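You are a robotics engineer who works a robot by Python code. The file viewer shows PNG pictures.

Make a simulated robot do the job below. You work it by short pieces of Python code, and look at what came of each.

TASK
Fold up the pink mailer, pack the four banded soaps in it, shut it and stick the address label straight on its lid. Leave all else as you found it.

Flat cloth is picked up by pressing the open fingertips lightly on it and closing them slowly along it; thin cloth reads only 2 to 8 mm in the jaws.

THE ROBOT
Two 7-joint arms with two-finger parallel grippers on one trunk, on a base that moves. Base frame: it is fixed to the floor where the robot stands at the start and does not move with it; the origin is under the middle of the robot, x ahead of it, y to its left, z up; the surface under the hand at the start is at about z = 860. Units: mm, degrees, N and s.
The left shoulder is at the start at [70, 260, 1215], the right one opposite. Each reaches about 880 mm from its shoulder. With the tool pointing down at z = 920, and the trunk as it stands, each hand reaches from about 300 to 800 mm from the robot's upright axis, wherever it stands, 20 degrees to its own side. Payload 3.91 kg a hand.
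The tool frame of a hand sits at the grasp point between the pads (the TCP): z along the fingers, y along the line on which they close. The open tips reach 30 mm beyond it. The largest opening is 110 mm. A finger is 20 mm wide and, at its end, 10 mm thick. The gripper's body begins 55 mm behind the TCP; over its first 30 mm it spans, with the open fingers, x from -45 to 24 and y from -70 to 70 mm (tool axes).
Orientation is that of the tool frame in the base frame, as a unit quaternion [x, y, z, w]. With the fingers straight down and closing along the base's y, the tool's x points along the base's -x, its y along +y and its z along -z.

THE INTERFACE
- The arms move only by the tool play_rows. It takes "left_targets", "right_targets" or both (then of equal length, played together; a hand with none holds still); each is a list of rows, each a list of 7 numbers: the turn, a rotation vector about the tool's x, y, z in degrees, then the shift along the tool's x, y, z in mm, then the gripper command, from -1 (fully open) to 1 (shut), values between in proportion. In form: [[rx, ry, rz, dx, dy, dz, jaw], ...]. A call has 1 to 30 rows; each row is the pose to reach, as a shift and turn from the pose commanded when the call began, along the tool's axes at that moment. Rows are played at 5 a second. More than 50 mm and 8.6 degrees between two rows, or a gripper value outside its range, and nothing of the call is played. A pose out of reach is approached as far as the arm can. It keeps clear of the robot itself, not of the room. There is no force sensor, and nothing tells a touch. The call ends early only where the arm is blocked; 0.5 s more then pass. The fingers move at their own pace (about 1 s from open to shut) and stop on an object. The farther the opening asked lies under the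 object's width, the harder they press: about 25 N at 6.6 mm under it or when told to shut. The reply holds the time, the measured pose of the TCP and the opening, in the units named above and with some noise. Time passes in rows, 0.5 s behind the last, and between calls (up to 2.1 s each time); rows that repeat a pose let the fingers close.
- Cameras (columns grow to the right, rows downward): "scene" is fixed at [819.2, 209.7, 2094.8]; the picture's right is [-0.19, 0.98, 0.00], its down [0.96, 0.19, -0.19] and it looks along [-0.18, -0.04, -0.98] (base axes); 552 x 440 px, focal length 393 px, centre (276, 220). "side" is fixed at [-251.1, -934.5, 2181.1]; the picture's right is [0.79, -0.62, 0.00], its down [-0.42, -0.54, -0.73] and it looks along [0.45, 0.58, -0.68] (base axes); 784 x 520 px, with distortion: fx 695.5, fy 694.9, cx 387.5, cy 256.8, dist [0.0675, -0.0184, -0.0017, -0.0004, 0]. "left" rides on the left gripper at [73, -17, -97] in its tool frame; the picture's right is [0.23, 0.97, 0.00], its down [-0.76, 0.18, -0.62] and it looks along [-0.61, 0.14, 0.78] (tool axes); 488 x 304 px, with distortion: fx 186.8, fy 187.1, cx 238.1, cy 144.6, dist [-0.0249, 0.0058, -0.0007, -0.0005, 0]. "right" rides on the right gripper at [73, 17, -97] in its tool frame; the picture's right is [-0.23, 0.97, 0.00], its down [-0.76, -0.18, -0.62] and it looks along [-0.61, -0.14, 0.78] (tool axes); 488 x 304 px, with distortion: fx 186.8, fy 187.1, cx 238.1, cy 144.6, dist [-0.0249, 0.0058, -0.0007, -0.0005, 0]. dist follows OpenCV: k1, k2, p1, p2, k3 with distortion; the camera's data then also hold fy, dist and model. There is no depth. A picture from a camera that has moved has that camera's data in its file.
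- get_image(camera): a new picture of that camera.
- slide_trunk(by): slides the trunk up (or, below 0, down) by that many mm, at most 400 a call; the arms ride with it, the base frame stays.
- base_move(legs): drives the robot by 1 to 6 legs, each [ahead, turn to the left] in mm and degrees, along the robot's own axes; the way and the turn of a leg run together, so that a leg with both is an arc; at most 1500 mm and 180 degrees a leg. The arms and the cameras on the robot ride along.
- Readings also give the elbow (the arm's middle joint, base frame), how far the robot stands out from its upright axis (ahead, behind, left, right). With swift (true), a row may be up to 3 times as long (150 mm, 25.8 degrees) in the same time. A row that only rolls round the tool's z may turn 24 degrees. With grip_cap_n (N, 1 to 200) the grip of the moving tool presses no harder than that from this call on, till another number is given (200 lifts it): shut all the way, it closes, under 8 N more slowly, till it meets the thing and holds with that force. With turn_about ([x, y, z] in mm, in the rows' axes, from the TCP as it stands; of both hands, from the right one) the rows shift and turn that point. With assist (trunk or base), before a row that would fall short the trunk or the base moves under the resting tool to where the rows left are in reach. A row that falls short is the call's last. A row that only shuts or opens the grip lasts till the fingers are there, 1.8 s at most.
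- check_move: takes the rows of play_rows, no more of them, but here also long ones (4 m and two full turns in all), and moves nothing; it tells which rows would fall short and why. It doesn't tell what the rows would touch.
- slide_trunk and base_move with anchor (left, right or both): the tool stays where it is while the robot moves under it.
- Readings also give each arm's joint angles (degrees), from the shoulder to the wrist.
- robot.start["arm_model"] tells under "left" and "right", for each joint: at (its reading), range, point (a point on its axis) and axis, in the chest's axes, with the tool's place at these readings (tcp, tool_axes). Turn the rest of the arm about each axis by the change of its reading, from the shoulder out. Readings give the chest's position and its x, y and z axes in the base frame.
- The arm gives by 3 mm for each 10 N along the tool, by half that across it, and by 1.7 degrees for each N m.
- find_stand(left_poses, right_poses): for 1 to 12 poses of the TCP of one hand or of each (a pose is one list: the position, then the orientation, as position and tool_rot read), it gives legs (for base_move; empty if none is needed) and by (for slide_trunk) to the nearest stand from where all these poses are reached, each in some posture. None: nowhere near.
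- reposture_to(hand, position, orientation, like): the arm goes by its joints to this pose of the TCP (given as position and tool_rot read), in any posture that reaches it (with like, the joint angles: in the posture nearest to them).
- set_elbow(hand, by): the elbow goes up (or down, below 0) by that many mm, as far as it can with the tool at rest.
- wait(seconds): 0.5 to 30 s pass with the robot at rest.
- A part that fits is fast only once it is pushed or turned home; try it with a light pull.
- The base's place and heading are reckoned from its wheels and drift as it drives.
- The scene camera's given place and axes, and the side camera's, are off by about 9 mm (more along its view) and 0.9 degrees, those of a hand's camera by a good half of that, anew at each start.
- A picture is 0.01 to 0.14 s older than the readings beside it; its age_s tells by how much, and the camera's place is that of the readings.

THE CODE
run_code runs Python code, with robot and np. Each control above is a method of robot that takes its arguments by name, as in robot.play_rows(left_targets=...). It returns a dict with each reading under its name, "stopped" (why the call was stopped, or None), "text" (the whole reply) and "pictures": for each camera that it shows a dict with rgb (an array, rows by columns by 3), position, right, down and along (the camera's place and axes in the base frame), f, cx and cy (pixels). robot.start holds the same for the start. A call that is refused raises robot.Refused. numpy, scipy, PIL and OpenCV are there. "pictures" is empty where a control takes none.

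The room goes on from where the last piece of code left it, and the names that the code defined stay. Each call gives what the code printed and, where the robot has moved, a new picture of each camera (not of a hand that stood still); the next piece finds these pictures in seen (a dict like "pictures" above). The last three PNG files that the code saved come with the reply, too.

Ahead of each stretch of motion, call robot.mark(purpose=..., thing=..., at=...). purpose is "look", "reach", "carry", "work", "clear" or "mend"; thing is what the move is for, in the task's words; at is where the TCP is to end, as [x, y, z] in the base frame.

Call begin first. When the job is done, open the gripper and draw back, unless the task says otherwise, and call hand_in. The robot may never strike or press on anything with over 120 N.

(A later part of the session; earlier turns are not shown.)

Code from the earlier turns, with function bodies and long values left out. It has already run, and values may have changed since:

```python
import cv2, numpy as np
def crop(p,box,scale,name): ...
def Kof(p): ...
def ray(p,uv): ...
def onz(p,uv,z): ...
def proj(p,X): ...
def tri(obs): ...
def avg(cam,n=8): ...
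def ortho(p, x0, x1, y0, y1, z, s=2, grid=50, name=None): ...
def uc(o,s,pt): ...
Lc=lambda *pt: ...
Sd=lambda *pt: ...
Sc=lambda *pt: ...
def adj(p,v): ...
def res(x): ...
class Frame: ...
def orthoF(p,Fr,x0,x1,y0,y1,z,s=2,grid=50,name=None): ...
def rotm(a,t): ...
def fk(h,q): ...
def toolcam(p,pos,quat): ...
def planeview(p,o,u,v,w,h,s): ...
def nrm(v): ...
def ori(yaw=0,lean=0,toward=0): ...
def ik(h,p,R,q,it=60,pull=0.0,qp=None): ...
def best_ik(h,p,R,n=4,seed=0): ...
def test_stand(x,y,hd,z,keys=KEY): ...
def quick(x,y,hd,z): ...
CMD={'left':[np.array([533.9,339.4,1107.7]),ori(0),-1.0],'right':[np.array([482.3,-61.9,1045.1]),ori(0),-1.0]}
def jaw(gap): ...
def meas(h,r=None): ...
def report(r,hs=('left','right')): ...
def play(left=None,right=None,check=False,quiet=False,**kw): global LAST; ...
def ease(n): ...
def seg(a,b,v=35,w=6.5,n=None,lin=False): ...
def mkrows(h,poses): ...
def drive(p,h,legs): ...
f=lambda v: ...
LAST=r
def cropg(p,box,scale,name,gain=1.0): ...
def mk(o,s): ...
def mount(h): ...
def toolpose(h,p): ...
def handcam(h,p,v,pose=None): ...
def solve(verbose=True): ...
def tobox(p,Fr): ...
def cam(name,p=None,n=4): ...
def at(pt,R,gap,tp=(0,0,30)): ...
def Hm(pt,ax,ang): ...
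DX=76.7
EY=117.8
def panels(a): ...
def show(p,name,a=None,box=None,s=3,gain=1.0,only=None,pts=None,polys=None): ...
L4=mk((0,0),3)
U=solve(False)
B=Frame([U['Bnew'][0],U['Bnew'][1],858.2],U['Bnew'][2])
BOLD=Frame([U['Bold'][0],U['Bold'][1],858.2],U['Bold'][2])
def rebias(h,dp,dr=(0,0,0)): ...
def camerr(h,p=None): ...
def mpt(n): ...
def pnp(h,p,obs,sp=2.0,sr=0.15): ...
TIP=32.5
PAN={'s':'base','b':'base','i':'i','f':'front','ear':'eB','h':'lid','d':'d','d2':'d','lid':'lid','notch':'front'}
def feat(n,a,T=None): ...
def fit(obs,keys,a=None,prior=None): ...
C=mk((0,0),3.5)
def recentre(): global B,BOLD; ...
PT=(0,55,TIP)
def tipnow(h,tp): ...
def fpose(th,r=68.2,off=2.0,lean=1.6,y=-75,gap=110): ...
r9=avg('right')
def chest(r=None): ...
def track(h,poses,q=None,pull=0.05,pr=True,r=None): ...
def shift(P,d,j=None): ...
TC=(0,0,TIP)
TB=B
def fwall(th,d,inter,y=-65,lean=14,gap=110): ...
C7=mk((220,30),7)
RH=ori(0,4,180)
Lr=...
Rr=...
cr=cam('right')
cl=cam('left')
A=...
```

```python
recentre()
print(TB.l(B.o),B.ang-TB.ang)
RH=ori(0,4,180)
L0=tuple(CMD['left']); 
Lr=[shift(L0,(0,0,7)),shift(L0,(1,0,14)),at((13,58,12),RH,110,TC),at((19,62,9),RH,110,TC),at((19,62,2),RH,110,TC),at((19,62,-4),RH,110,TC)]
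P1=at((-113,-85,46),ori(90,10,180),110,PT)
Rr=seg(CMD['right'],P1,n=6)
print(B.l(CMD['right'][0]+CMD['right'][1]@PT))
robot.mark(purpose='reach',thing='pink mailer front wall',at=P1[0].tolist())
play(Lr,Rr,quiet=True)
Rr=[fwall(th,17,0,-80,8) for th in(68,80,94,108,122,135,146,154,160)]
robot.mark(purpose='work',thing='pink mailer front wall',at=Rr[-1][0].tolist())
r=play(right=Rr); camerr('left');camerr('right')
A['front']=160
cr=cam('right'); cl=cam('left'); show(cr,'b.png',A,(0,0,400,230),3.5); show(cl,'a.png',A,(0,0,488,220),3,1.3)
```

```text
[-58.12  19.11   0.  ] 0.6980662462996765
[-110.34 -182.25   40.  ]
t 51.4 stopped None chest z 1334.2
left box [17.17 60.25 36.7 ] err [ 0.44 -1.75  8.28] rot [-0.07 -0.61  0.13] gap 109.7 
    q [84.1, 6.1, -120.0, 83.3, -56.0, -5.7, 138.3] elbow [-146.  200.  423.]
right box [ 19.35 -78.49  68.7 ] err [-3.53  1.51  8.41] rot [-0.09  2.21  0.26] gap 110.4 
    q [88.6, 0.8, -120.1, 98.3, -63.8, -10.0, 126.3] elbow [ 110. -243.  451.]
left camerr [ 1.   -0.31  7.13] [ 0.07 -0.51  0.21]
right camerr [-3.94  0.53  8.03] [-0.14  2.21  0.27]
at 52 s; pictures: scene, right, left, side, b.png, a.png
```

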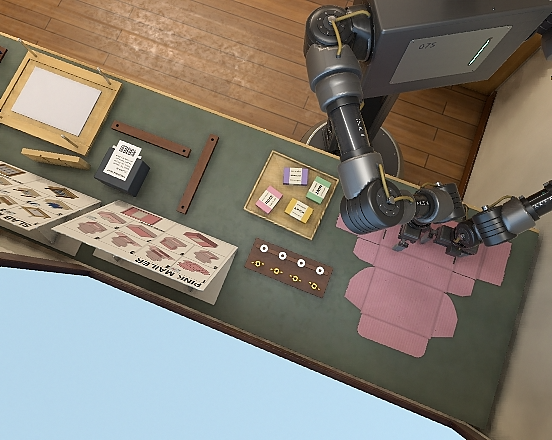

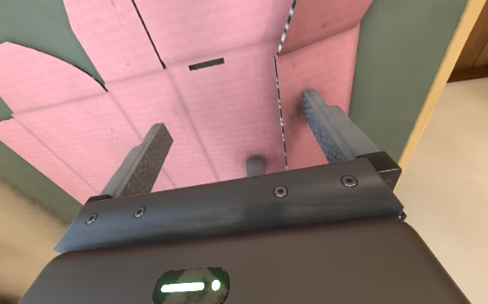

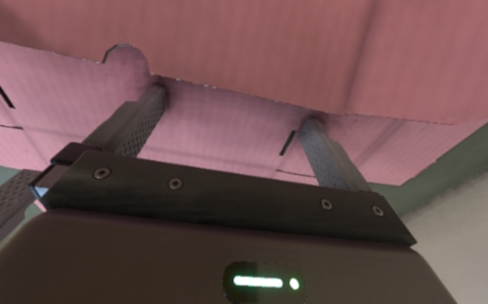

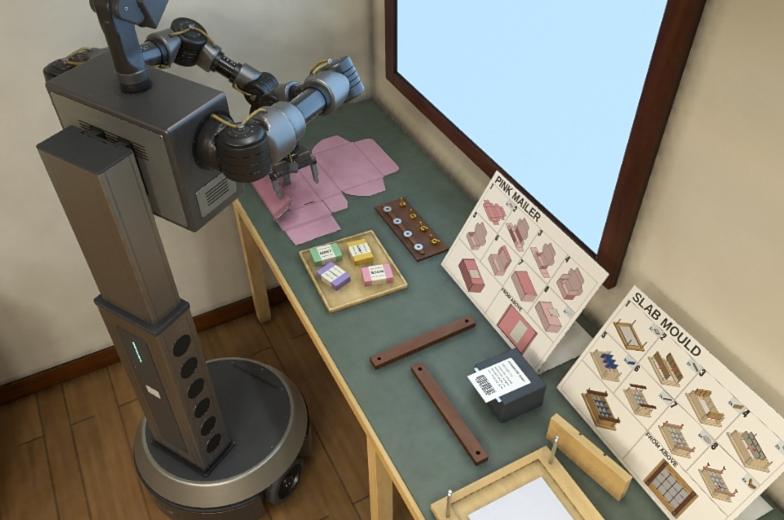

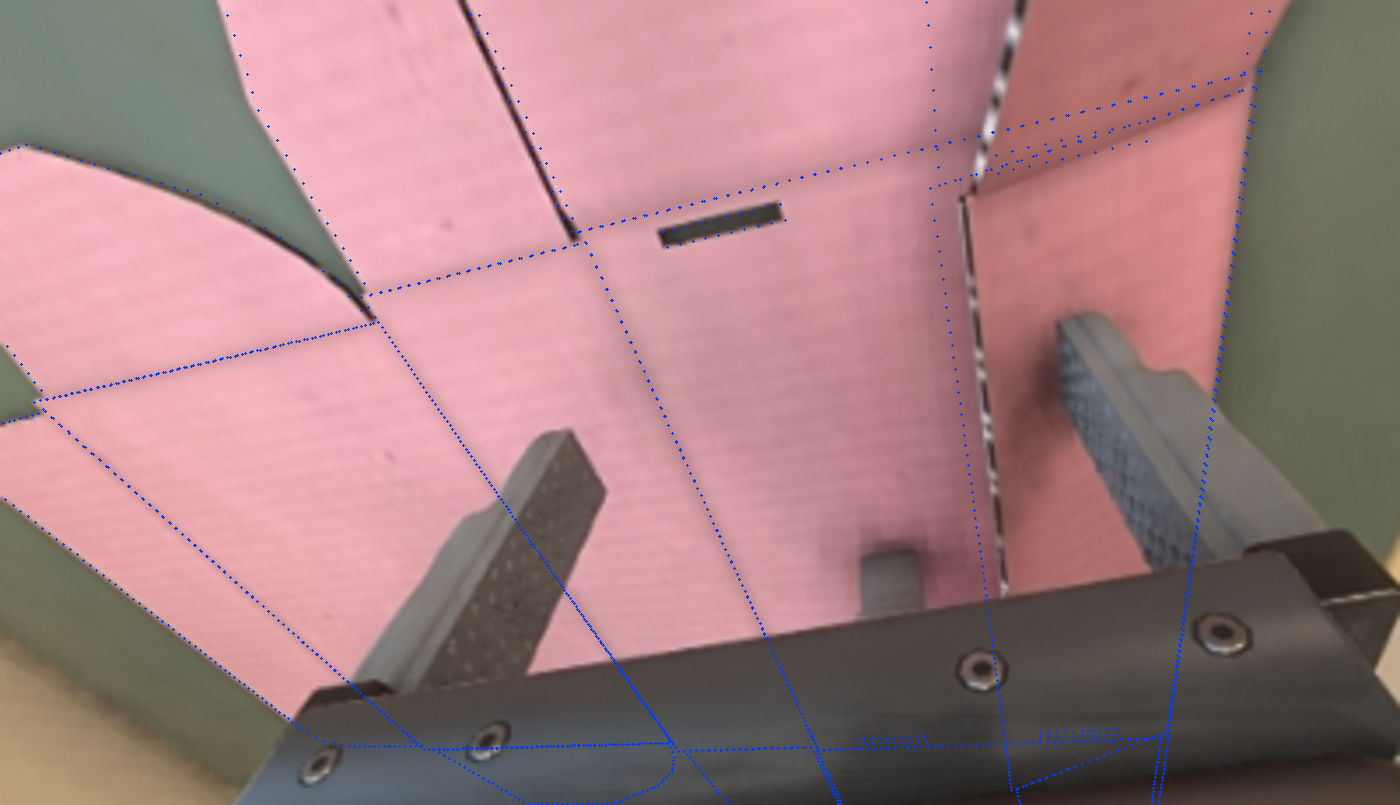

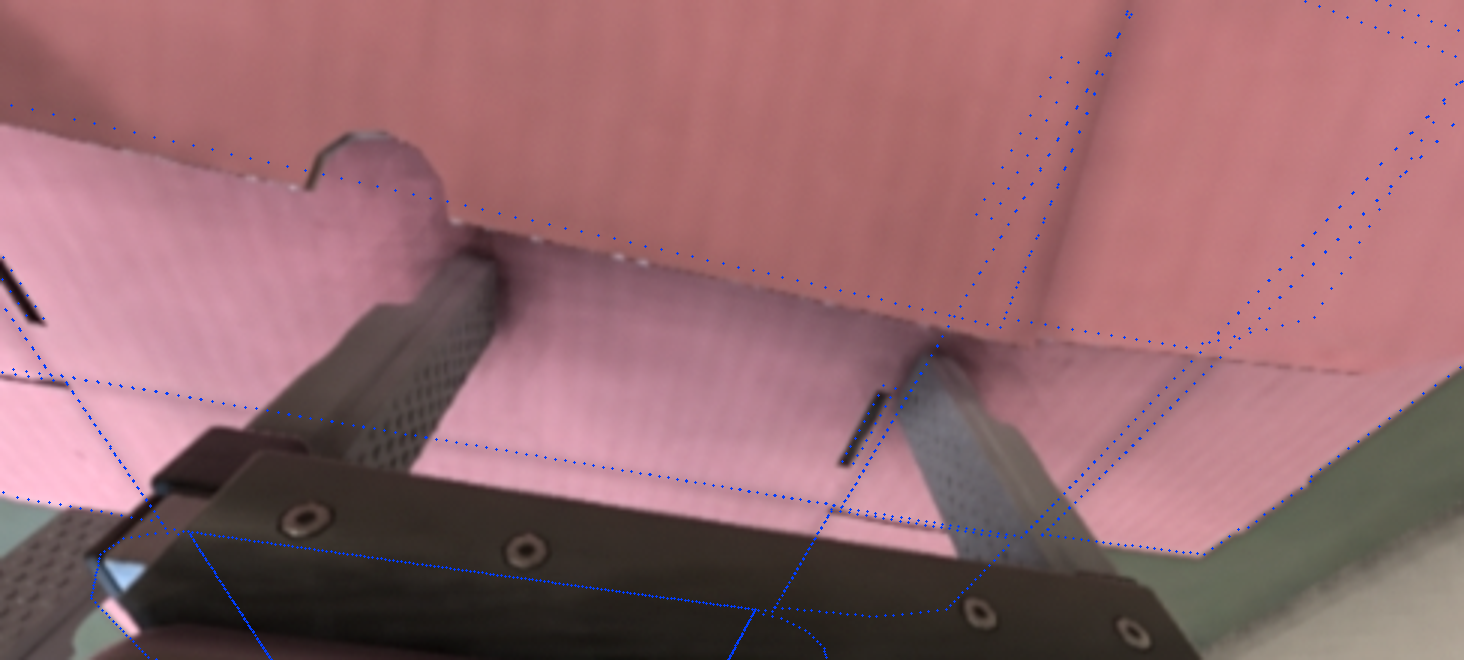

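```python
A2=fit([(cr,{'sRB':C(720,225),'bRB':C(577,240),'d2R':C(25,146),'hR':C(374,321),'fR':C(960,197),('eFR',-143.8,-136):C(1016,0)})],['x','y','yaw','front','eFR'],{**A,'front':147})
tipnow('right',PT)
show(cr,'b.png',A2,(220,0,400,190),6); show(cam('side'),'a.png',A2,(225,140,385,260),8); show(cl,'c.png',A2,(0,0,488,220),3,1.3)
```

```text
{'x': np.float64(-2.6), 'y': np.float64(-5.3), 'yaw': np.float64(1.8), 'front': np.float64(142.2), 'eFR': np.float64(-17.3)} res [-2.2 -4.2 -2.  -2.4  0.4  2.3 -0.5 -0.   5.9 -8.6 -2.7  9.5]
tip [-32.09 -78.79  30.82] [-29.26 -78.98  26.29]
at 54 s; pictures: b.png, a.png, c.png
```

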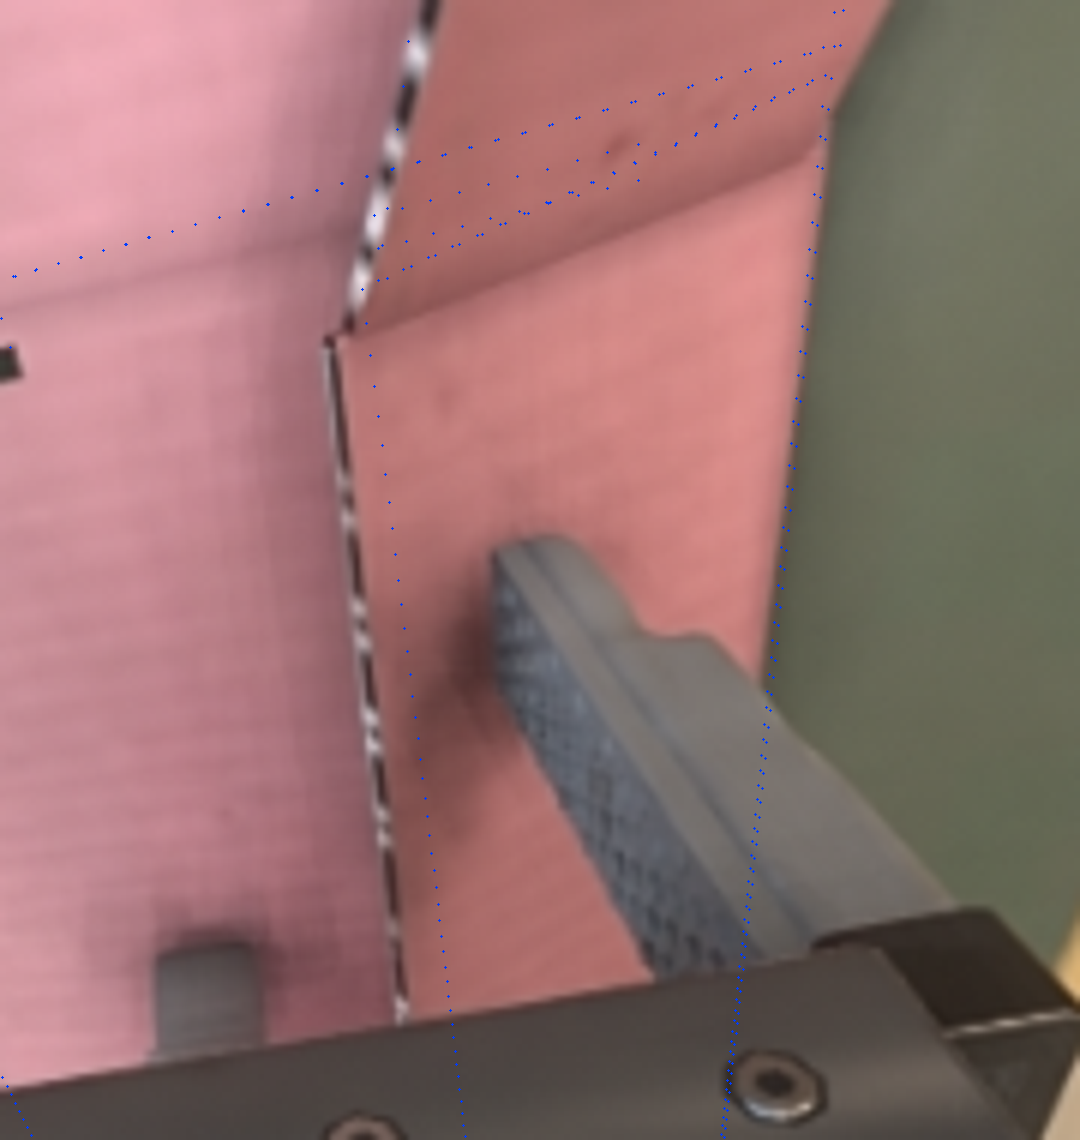

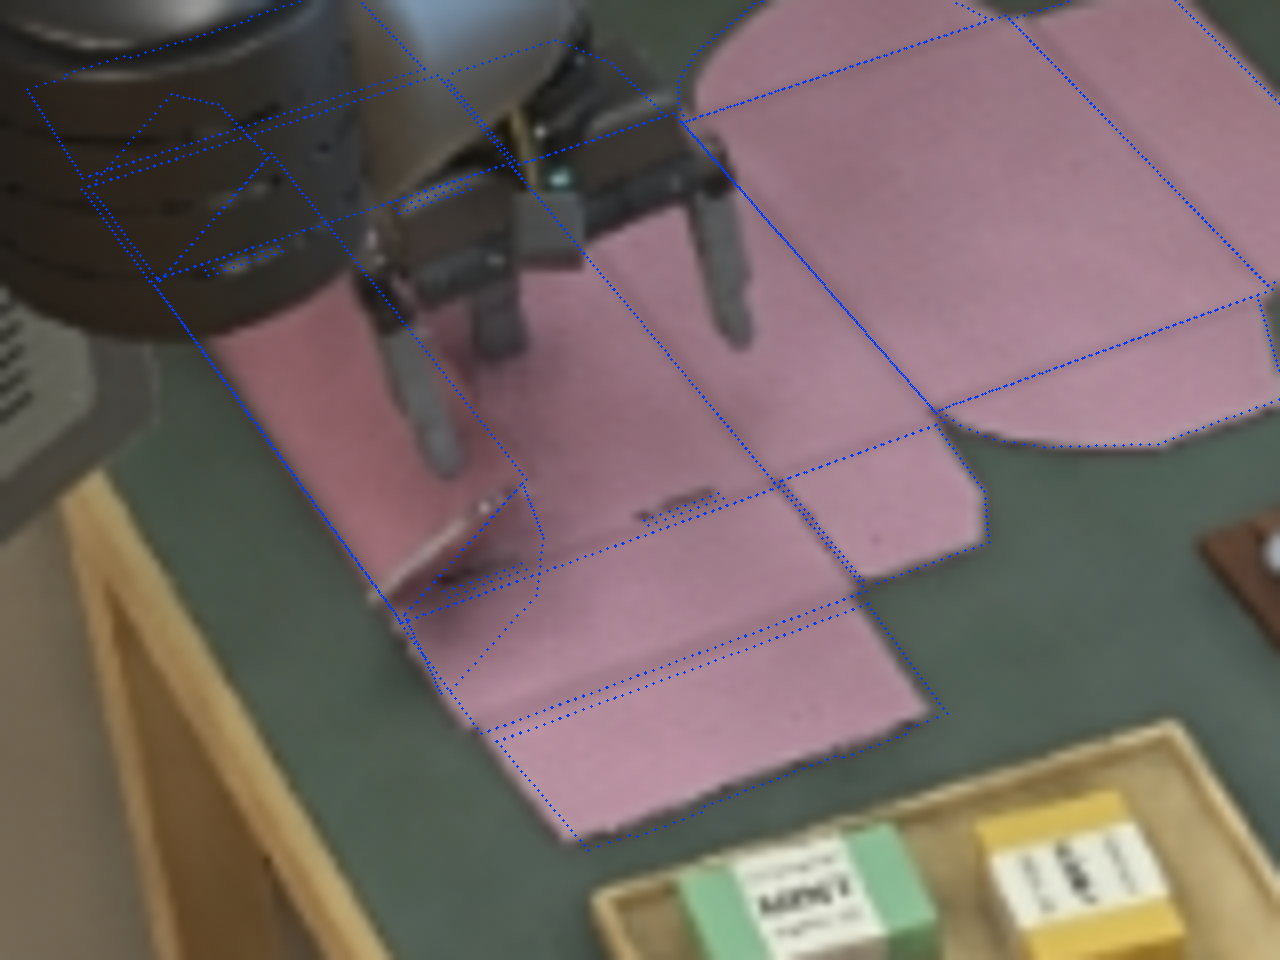

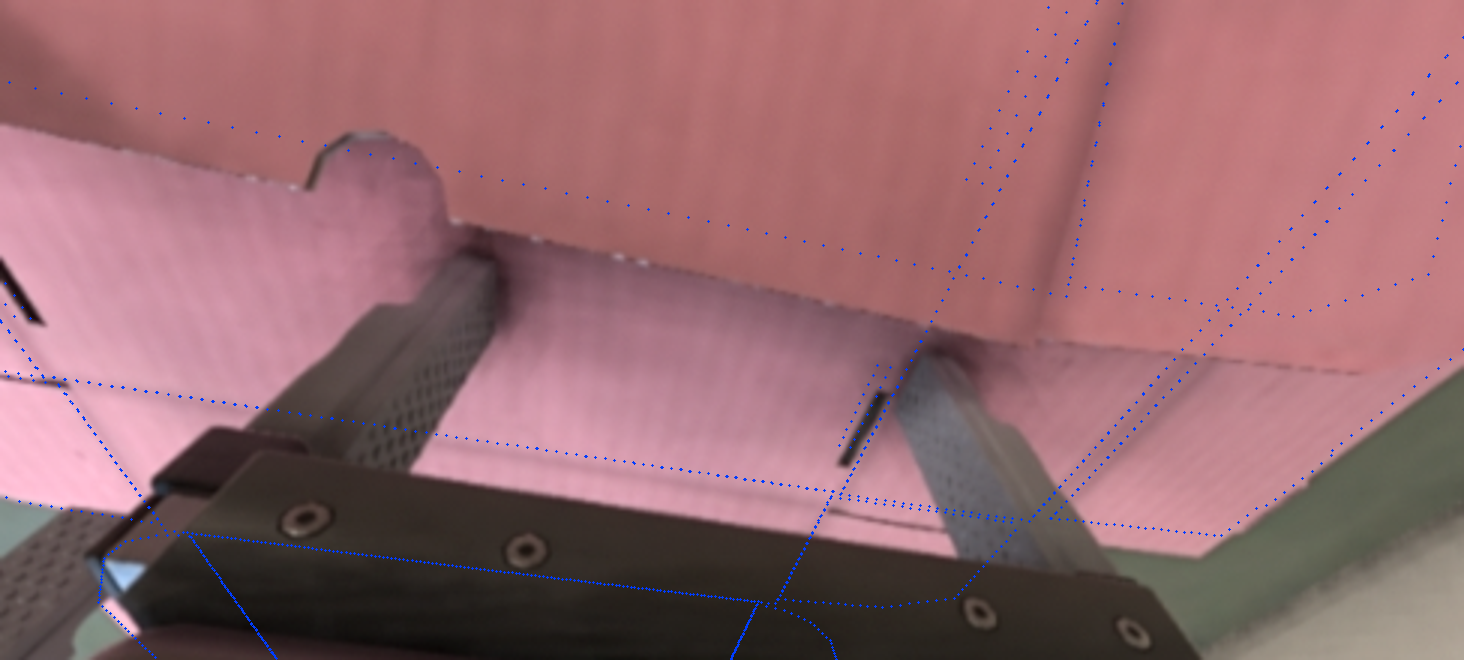

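```python
Rr=[fwall(th,17,0,-80,8) for th in(150,138,122,104,86,70)]+[at((-108,-88,46),ori(90,8,180),110,PT)]
robot.mark(purpose='clear',thing='pink mailer front wall',at=Rr[-1][0].tolist())
r=play(right=Rr); camerr('left');camerr('right')
A['front']=75
cr=cam('right'); cl=cam('left'); show(cr,'b.png',A,(0,0,400,230),3.5); show(cl,'a.png',A,(0,0,488,220),3,1.3)
```

```text
t 55.9 stopped None chest z 1330.6
left box [17.37 60.28 36.6 ] err [ 0.63 -1.72  8.18] rot [ 0.01 -0.25  0.13] gap 109.7 
    q [84.5, 6.1, -119.8, 83.7, -56.5, -5.4, 138.7] elbow [-146.  199.  424.]
right box [-58.22 -88.81  86.  ] err [-0.16 -0.81  0.16] rot [-0.21 -0.07  0.  ] gap 109.6 
    q [89.8, -7.1, -118.1, 110.3, -70.4, -14.0, 146.3] elbow [  76. -202.  456.]
left camerr [-0.09 -0.64  7.95] [-0.01 -0.25  0.15]
right camerr [-0.32  0.3   1.4 ] [-0.17 -0.14  0.02]
at 56 s; pictures: scene, right, side, b.png, a.png
```

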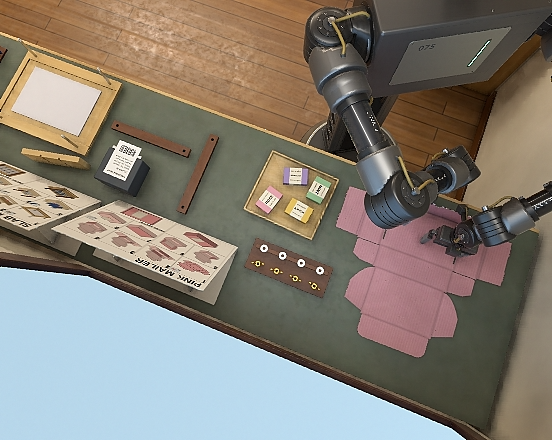

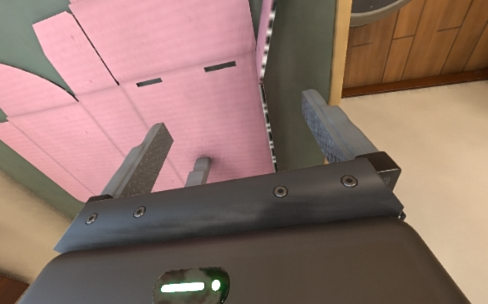

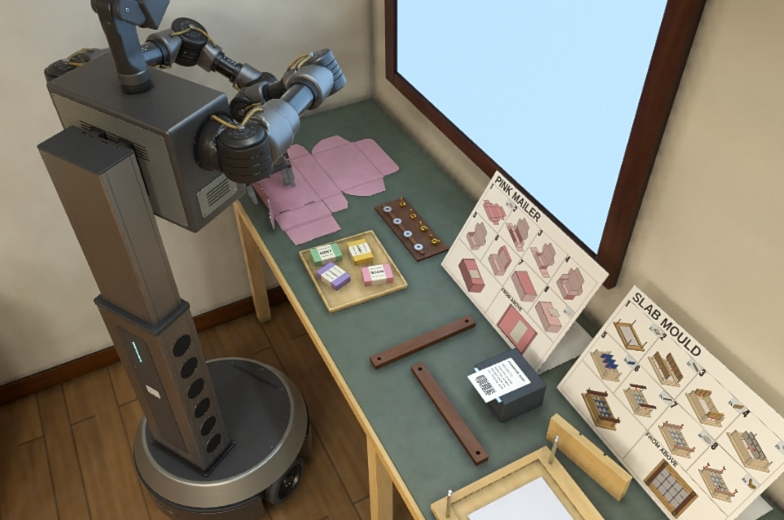

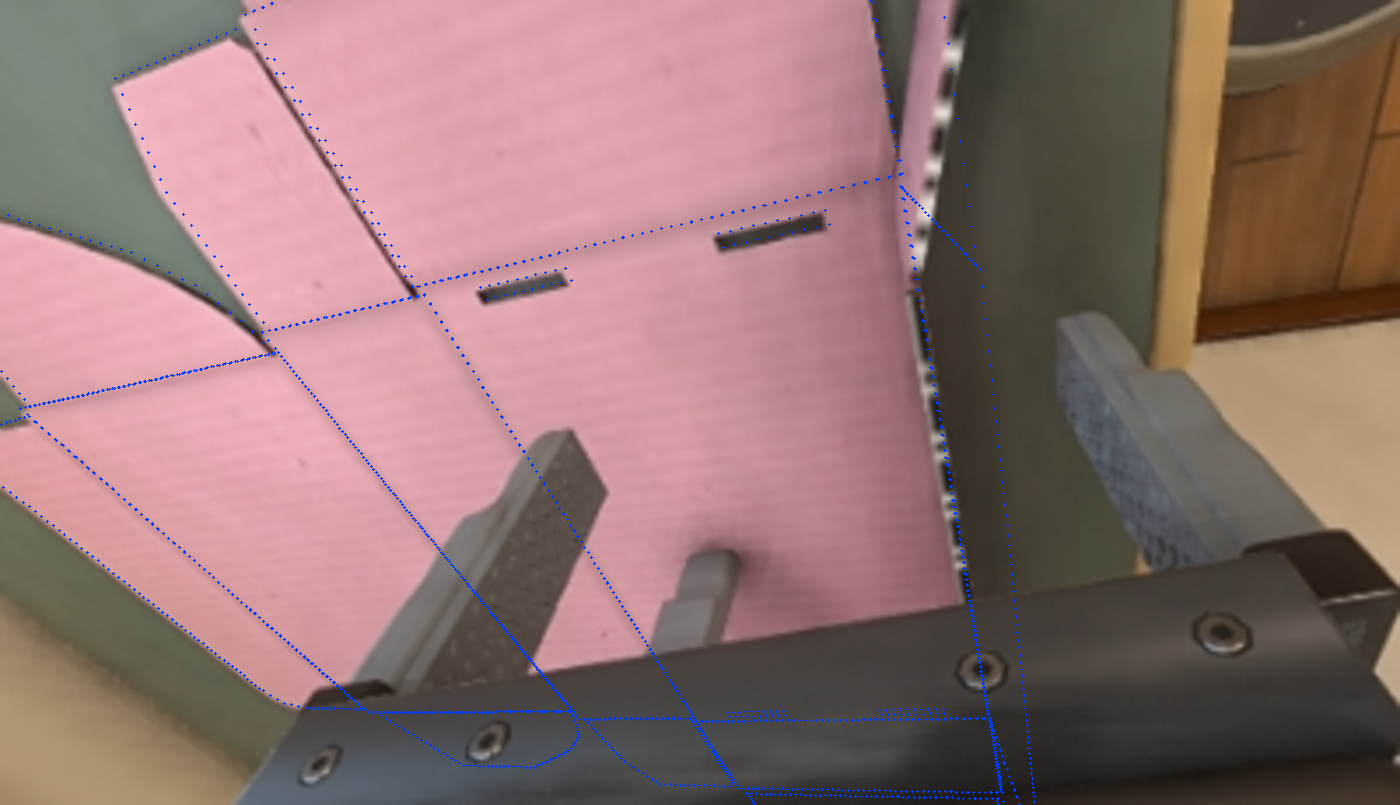

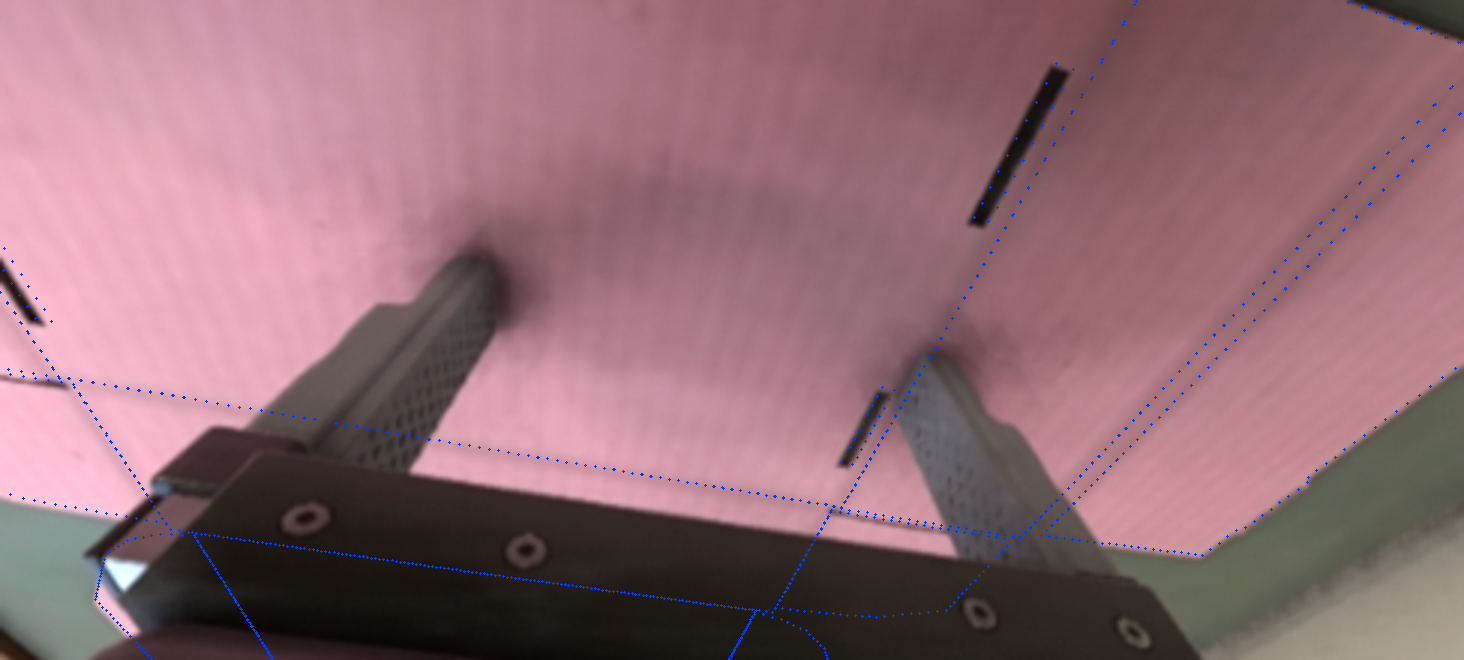

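```python
A=fit([(cr,{'sRF':C(770,233),'sRB':C(522,288),'bRB':C(417,296),'hR':C(274,354),'earRB':C(112,89),'fR':C(910,291)})],['x','y','yaw','front'],{**A,'front':85})
recentre()
def earpose(side,wall,phi,r=50,z=20,lean=0,gap=60,back=0):
    """right hand (side -1) or left hand (+1), jaws along x, the front finger pushes a front ear"""
    t=np.radians(phi); n=np.array([-np.cos(t),side*np.sin(t)]); e=np.array([np.sin(t),side*np.cos(t)])
    c=np.array([-DX,side*EY])+r*e+n*(4.5*abs(n[0])+10*abs(n[1])+1.5+back)
    R=ori(-90*side,lean,180)
    return at((c[0]+4.5,c[1],z),R,gap,(0,-side*gap/2,TIP))
Rr=[at((x,y,z),ori(90,l,180),g,(0,g/2,TIP)) for x,y,z,l,g in[(-112,-108,42,7,102),(-114,-138,33,6,90),(-111,-160,25,5,78)]]
Rr+=[earpose(-1,0,ph,lean=l,gap=g) for ph,l,g in[(-18,4,68),(0,3,60),(20,2,60),(40,0,60),(60,-1,60),(80,-3,60),(100,-4,60),(118,-5,60),(134,-6,60),(146,-6,60),(153,-6,60)]]
Rr+=[Rr[-1]]*7
track('right',Rr); play(right=Rr,check=True)
robot.mark(purpose='work',thing='pink mailer front right ear',at=Rr[-1][0].tolist())
r=play(right=Rr); camerr('left');camerr('right')
A['eFR']=150
cr=cam('right'); cl=cam('left'); show(cr,'b.png',A,(0,0,400,230),3.5)
```

```text
{'x': np.float64(1.6), 'y': np.float64(1.1), 'yaw': np.float64(0.1), 'front': np.float64(83.5)} res [-0.6  0.3 -0.1  0.1  0.1  0.6  0.2  0.4  0.6 -1.  -0.1 -0.3]
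right maxerr 0.0 min margin [81. 18. 26. 22. 14. 93. 22.] end q [  81.    5. -111.   94.  -66.   -5.  118.] elbow [ 114. -273.  403.] max elbow y -214
every row is in reach
t 60.2 stopped None chest z 1330.2
left box [15.79 59.04 36.6 ] err [ 0.65 -1.82  8.18] rot [ 0.01 -0.25  0.25] gap 109.7 
    q [84.5, 6.1, -119.8, 83.8, -56.5, -5.4, 138.8] elbow [-147.  200.  420.]
right box [ -6.24 -78.86  51.1 ] err [ 1.07 -1.05  1.91] rot [-0.16 -0.32 -0.01] gap 60.4 
    q [85.2, 3.3, -117.9, 95.3, -59.7, -2.3, 120.9] elbow [ 113. -258.  425.]
left camerr [ 0.02 -0.68  7.95] [-0.02 -0.25  0.18]
right camerr [ 0.31 -1.21  0.68] [-0.21 -0.51 -0.19]
at 60 s; pictures: scene, right, side, b.png
```

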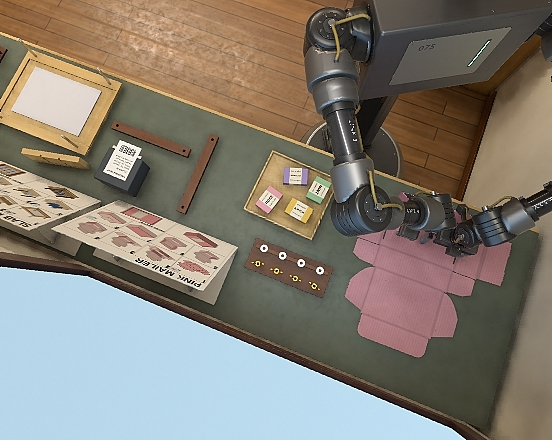

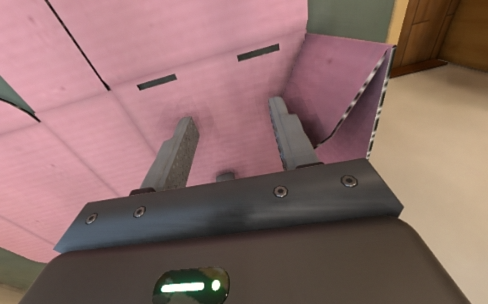

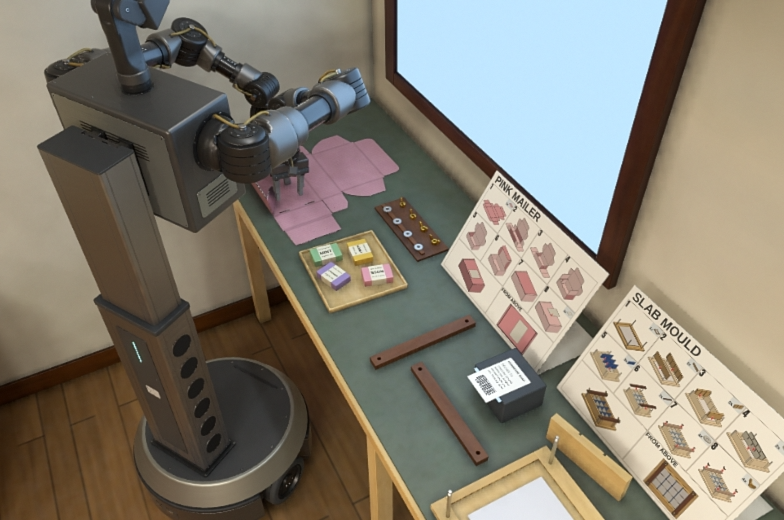

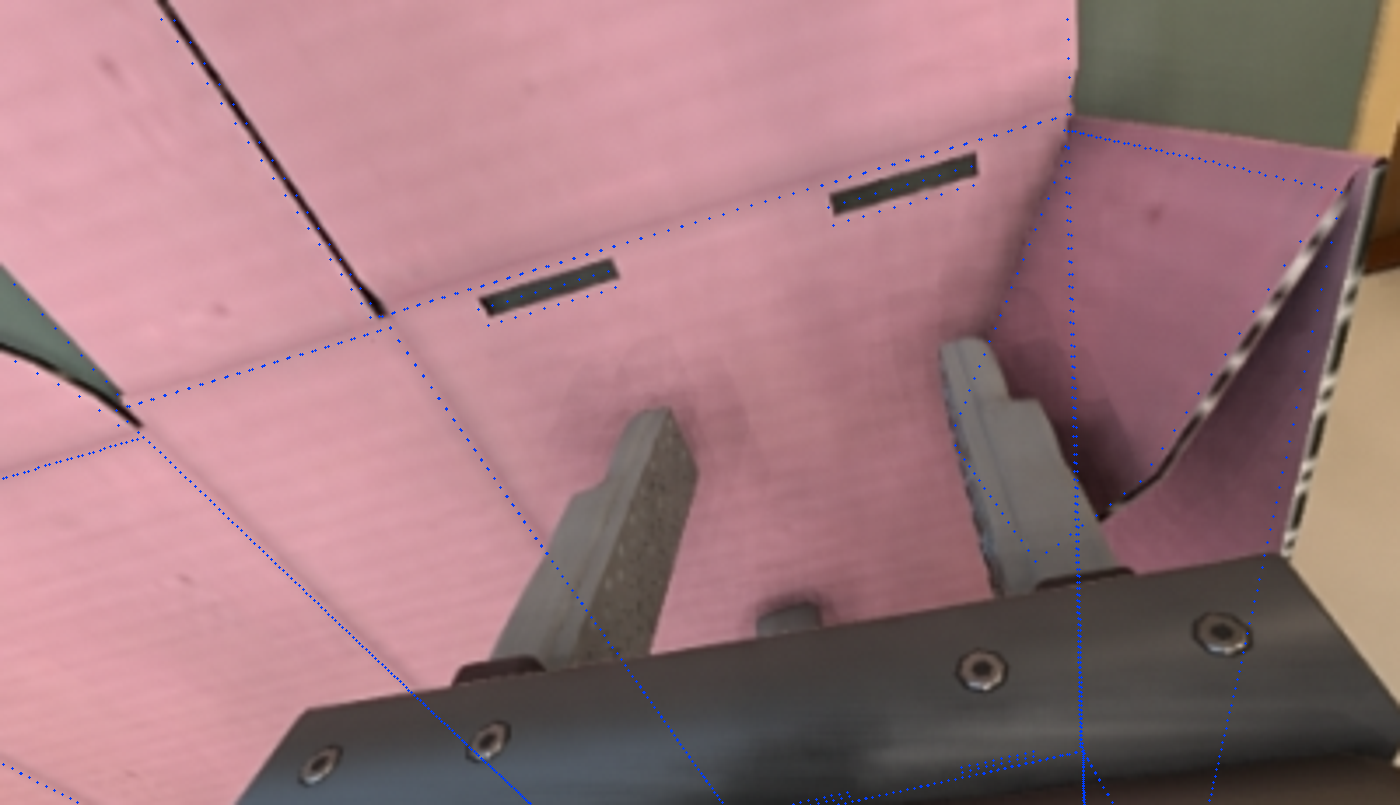

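```python
def cam(name,p=None,n=4,cmd=False):
    p=p or avg(name,n)
    if name=='scene': return tobox(adj(p,U['sc']),BOLD)
    if name=='side': return tobox(adj(p,U['sd']),BOLD)
    return tobox(handcam(name,p,U[name],(CMD[name][0],CMD[name][1]) if cmd else None),B)
Rr=[earpose(-1,0,ph,lean=l,gap=60,z=z) for ph,l,z in[(142,-6,20),(122,-5,20),(100,-4,20),(80,-2,21),(64,0,24)]]
a=Rr[-1]
RE=ori(180,1.6,270)
mid=at((25,-188,30),ori(122,0,0),80,(0,40,TIP)); P1=at((108,-195,9),RE,110,PT)
Rr+=seg(a,mid,n=5,lin=True)+seg(mid,P1,n=9)
for P in Rr[4:]:
    g=(1-P[2])*55; print(np.round(B.l(P[0]+P[1]@[0,g/2,TIP])),np.round(B.l(P[0]+P[1]@[0,-g/2,TIP])))
track('right',Rr); play(right=Rr,check=True)
```

```text
[ -33. -151.   24.] [  27. -151.   24.]
[ -22. -158.   25.] [  41. -151.   25.]
[ -11. -165.   26.] [  55. -150.   26.]
[   0. -172.   28.] [  68. -149.   28.]
[  12. -180.   29.] [  81. -147.   29.]
[  25. -188.   30.] [  93. -146.   30.]
[  29. -189.   29.] [  96. -141.   29.]
[  36. -191.   26.] [  99. -134.   27.]
[  45. -193.   24.] [ 103. -125.   25.]
[  55. -194.   21.] [ 105. -116.   22.]
[  66. -196.   18.] [ 107. -108.   20.]
[  79. -196.   15.] [ 108. -100.   17.]
[  90. -196.   13.] [109. -93.  15.]
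[ 100. -196.   11.] [108. -88.  13.]
[ 108. -195.    9.] [108. -85.  12.]
right maxerr 0.0 min margin [ 83.  28.  29.  33.  18. 100.  45.] end q [  85.   18. -118.   93.  -60.   -7.   14.] elbow [ 149. -348.  425.] max elbow y -272
every row is in reach
at 60 s; pictures: scene, side
```

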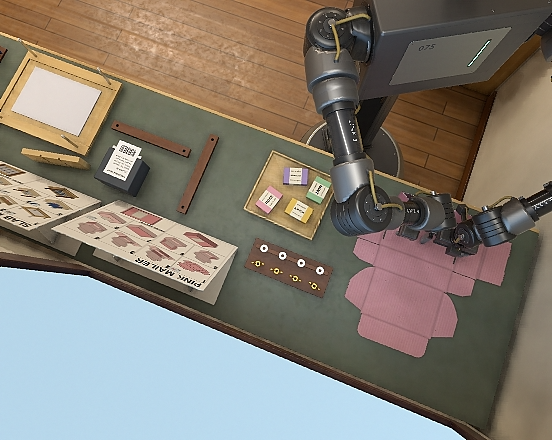

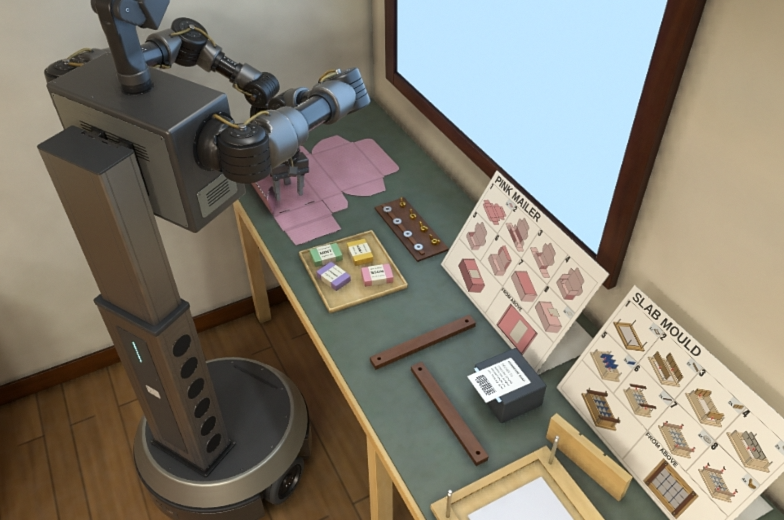

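```python
robot.mark(purpose='reach',thing='pink mailer back right ear',at=Rr[-1][0].tolist())
r=play(right=Rr); camerr('left');camerr('right')
A['eFR']=85
cr=cam('right',cmd=True); show(cr,'b.png',A,(0,0,400,230),3.5); show(cam('side'),'a.png',A,(225,140,385,260),8); show(cam('left'),'c.png',A,(0,0,488,220),3,1.3)
```

```text
t 64.5 stopped None chest z 1332.4
left box [15.79 59.04 36.6 ] err [ 0.65 -1.82  8.18] rot [ 0.01 -0.25  0.25] gap 109.7 
    q [84.6, 5.9, -120.2, 83.7, -56.1, -5.3, 138.9] elbow [-146.  197.  425.]
right box [ 106.26 -140.96   43.8 ] err [-1.74 -0.03  0.78] rot [-0.21 -0.11  0.08] gap 107.0 
    q [87.8, 15.6, -123.6, 93.4, -54.7, -4.4, 16.6] elbow [ 148. -334.  445.]
left camerr [-0.07 -0.71  7.95] [-0.02 -0.26  0.17]
right camerr [-0.34  0.06  0.63] [-0.12 -0.01  0.22]
at 65 s; pictures: scene, right, side, b.png, a.png, c.png
```

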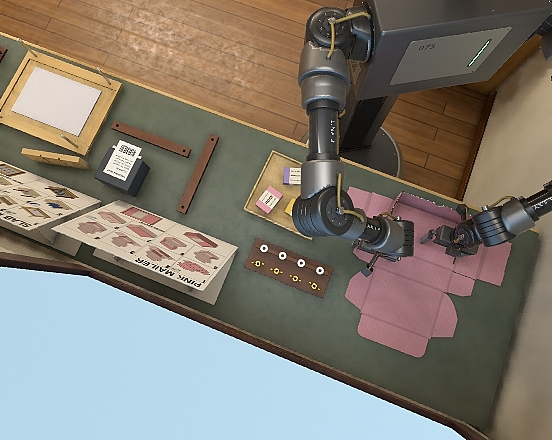

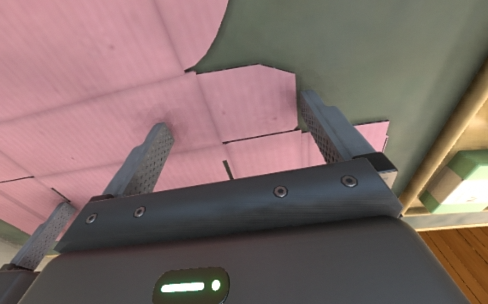

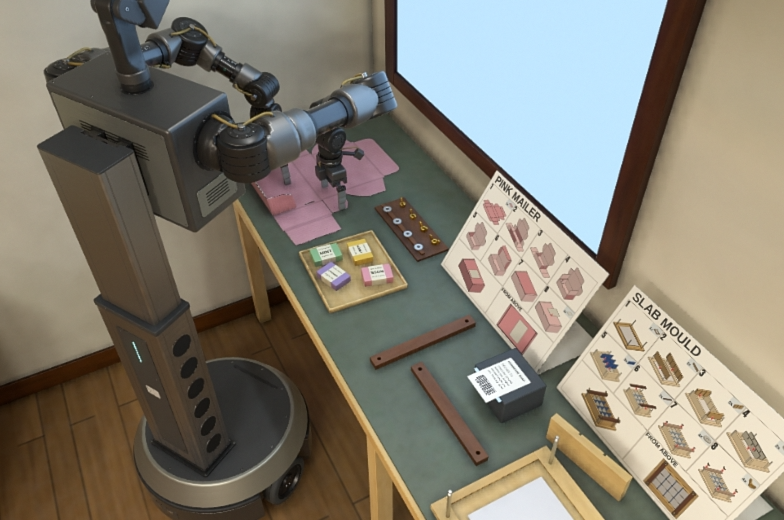

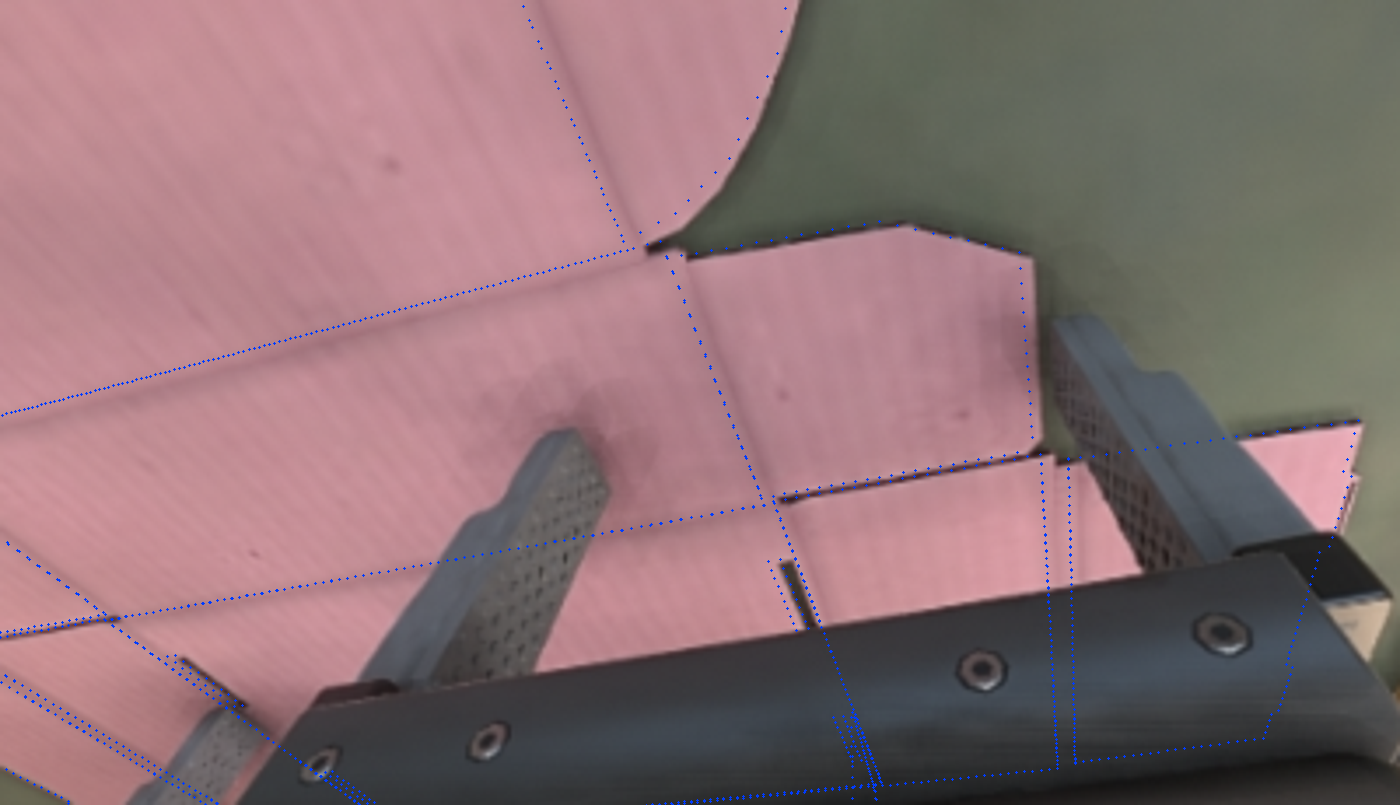

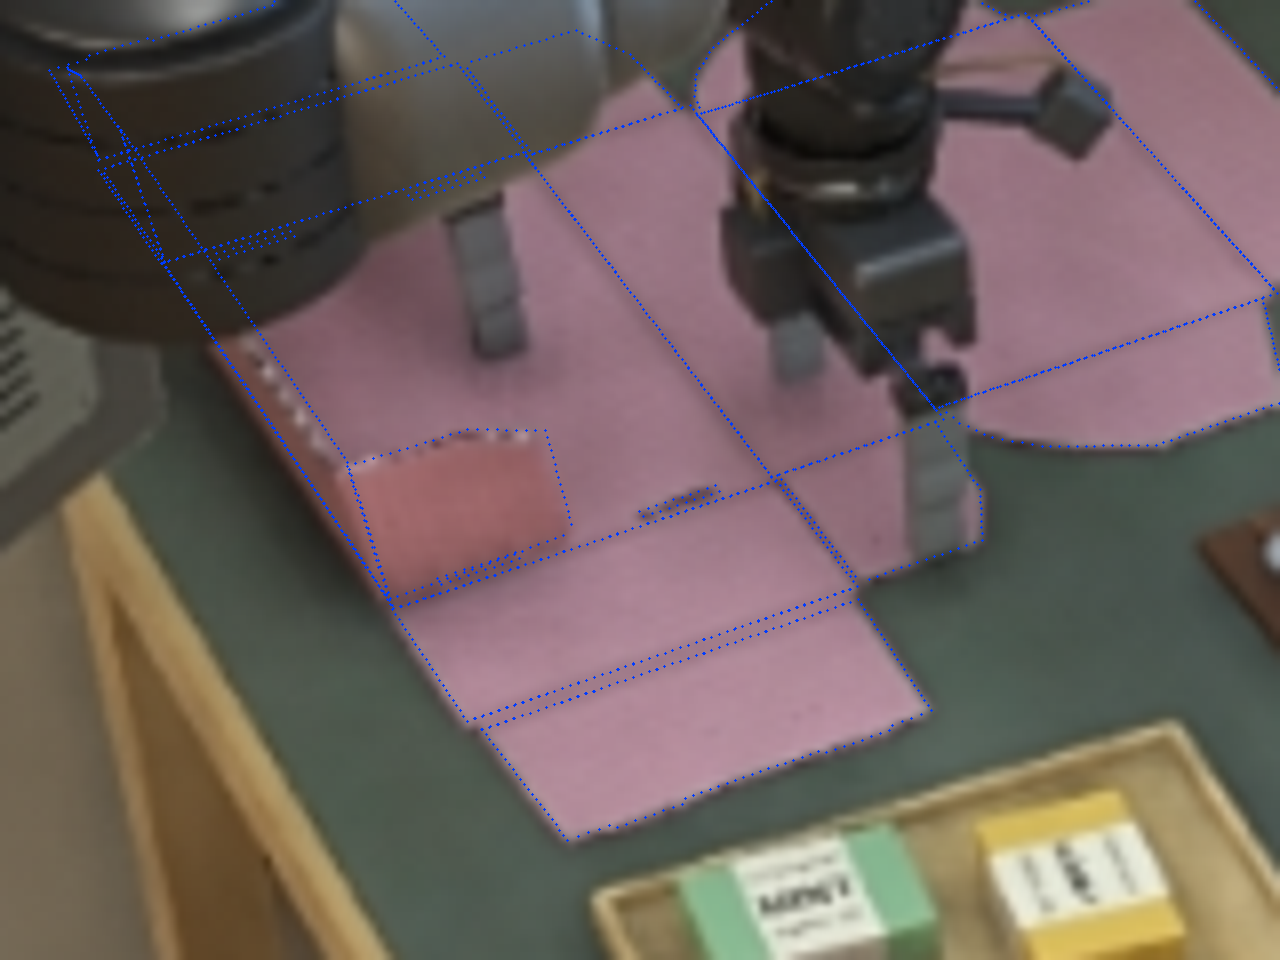

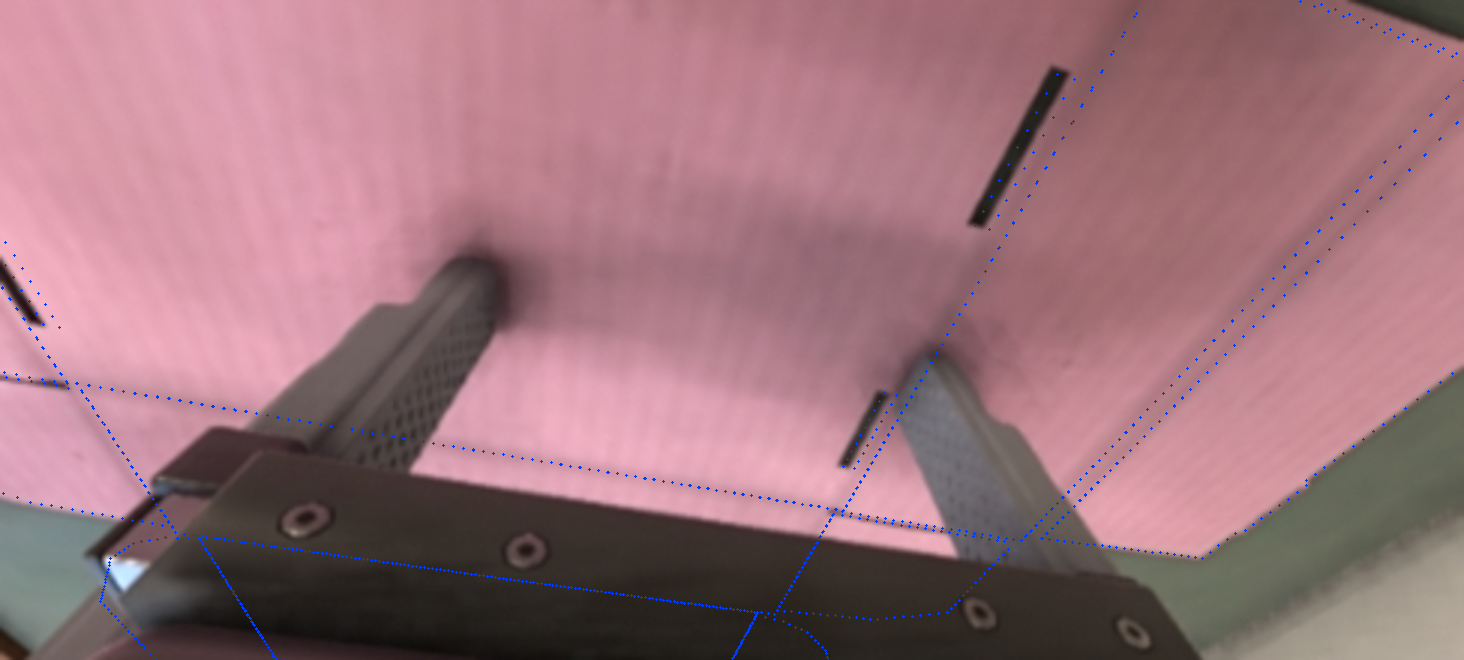

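```python
print(onz(cr,[C(1033,260),C(1042,435),C(686,259),C(780,498),C(647,250),C(1362,422),C(1054,453),C(118,620)],1.5))
cr2=cam('right'); print(onz(cr2,[C(1033,260),C(1042,435),C(686,259),C(780,498),C(647,250),C(1362,422),C(1054,453),C(118,620)],1.5))
print(LAST['text'])
cropg(cam('right'),(280,70,340,130),16,'c.png',1.2); cropg(r9,(280,70,340,130),16,'b.png',1.2)
```

```text
[[ 127.12 -192.7     1.5 ]
 [  83.04 -192.5     1.5 ]
 [ 143.85 -121.69    1.5 ]
 [  77.96 -122.74    1.5 ]
 [ 147.52 -114.33    1.5 ]
 [  69.98 -268.8     1.5 ]
 [  76.91 -195.22    1.5 ]
 [  75.73  115.97    1.5 ]]
[[ 126.71 -192.79    1.5 ]
 [  82.4  -192.76    1.5 ]
 [ 143.29 -121.38    1.5 ]
 [  77.14 -122.7     1.5 ]
 [ 146.95 -113.98    1.5 ]
 [  69.44 -269.63    1.5 ]
 [  76.25 -195.52    1.5 ]
 [  74.35  115.96    1.5 ]]
time: 64.5
left_position: [564.6, 684.6, 894.8]
left_tool_rot: [0.083, 0.996, -0.003, 0.037]
left_finger_gap: 109.7
left_joint angles: [84.6, 5.9, -120.2, 83.7, -56.1, -5.3, 138.9]
left_elbow: [428.0, 848.4, 1283.6]
right_position: [620.0, 472.2, 902.0]
right_tool_rot: [0.996, -0.084, 0.002, -0.012]
right_finger_gap: 107.0
right_joint angles: [87.8, 15.6, -123.6, 93.4, -54.7, -4.4, 16.6]
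right_elbow: [628.7, 274.5, 1302.8]
right joints allow a turn about the tool's z of: [160.0, -200.0]
trunk travel left (down, up): [-841.0, 99.0]
robot x, y, heading: [99.7, 438.4, 19.8]
stands out: [580.0, 284.0, 348.0, 413.0]
chest position: [98.5, 440.3, 1332.4]
chest axes: [[0.9402, 0.3407, 0.0011], [-0.3407, 0.9402, -0.0002], [-0.0011, -0.0002, 1.0]]
at 65 s; pictures: c.png, b.png
```

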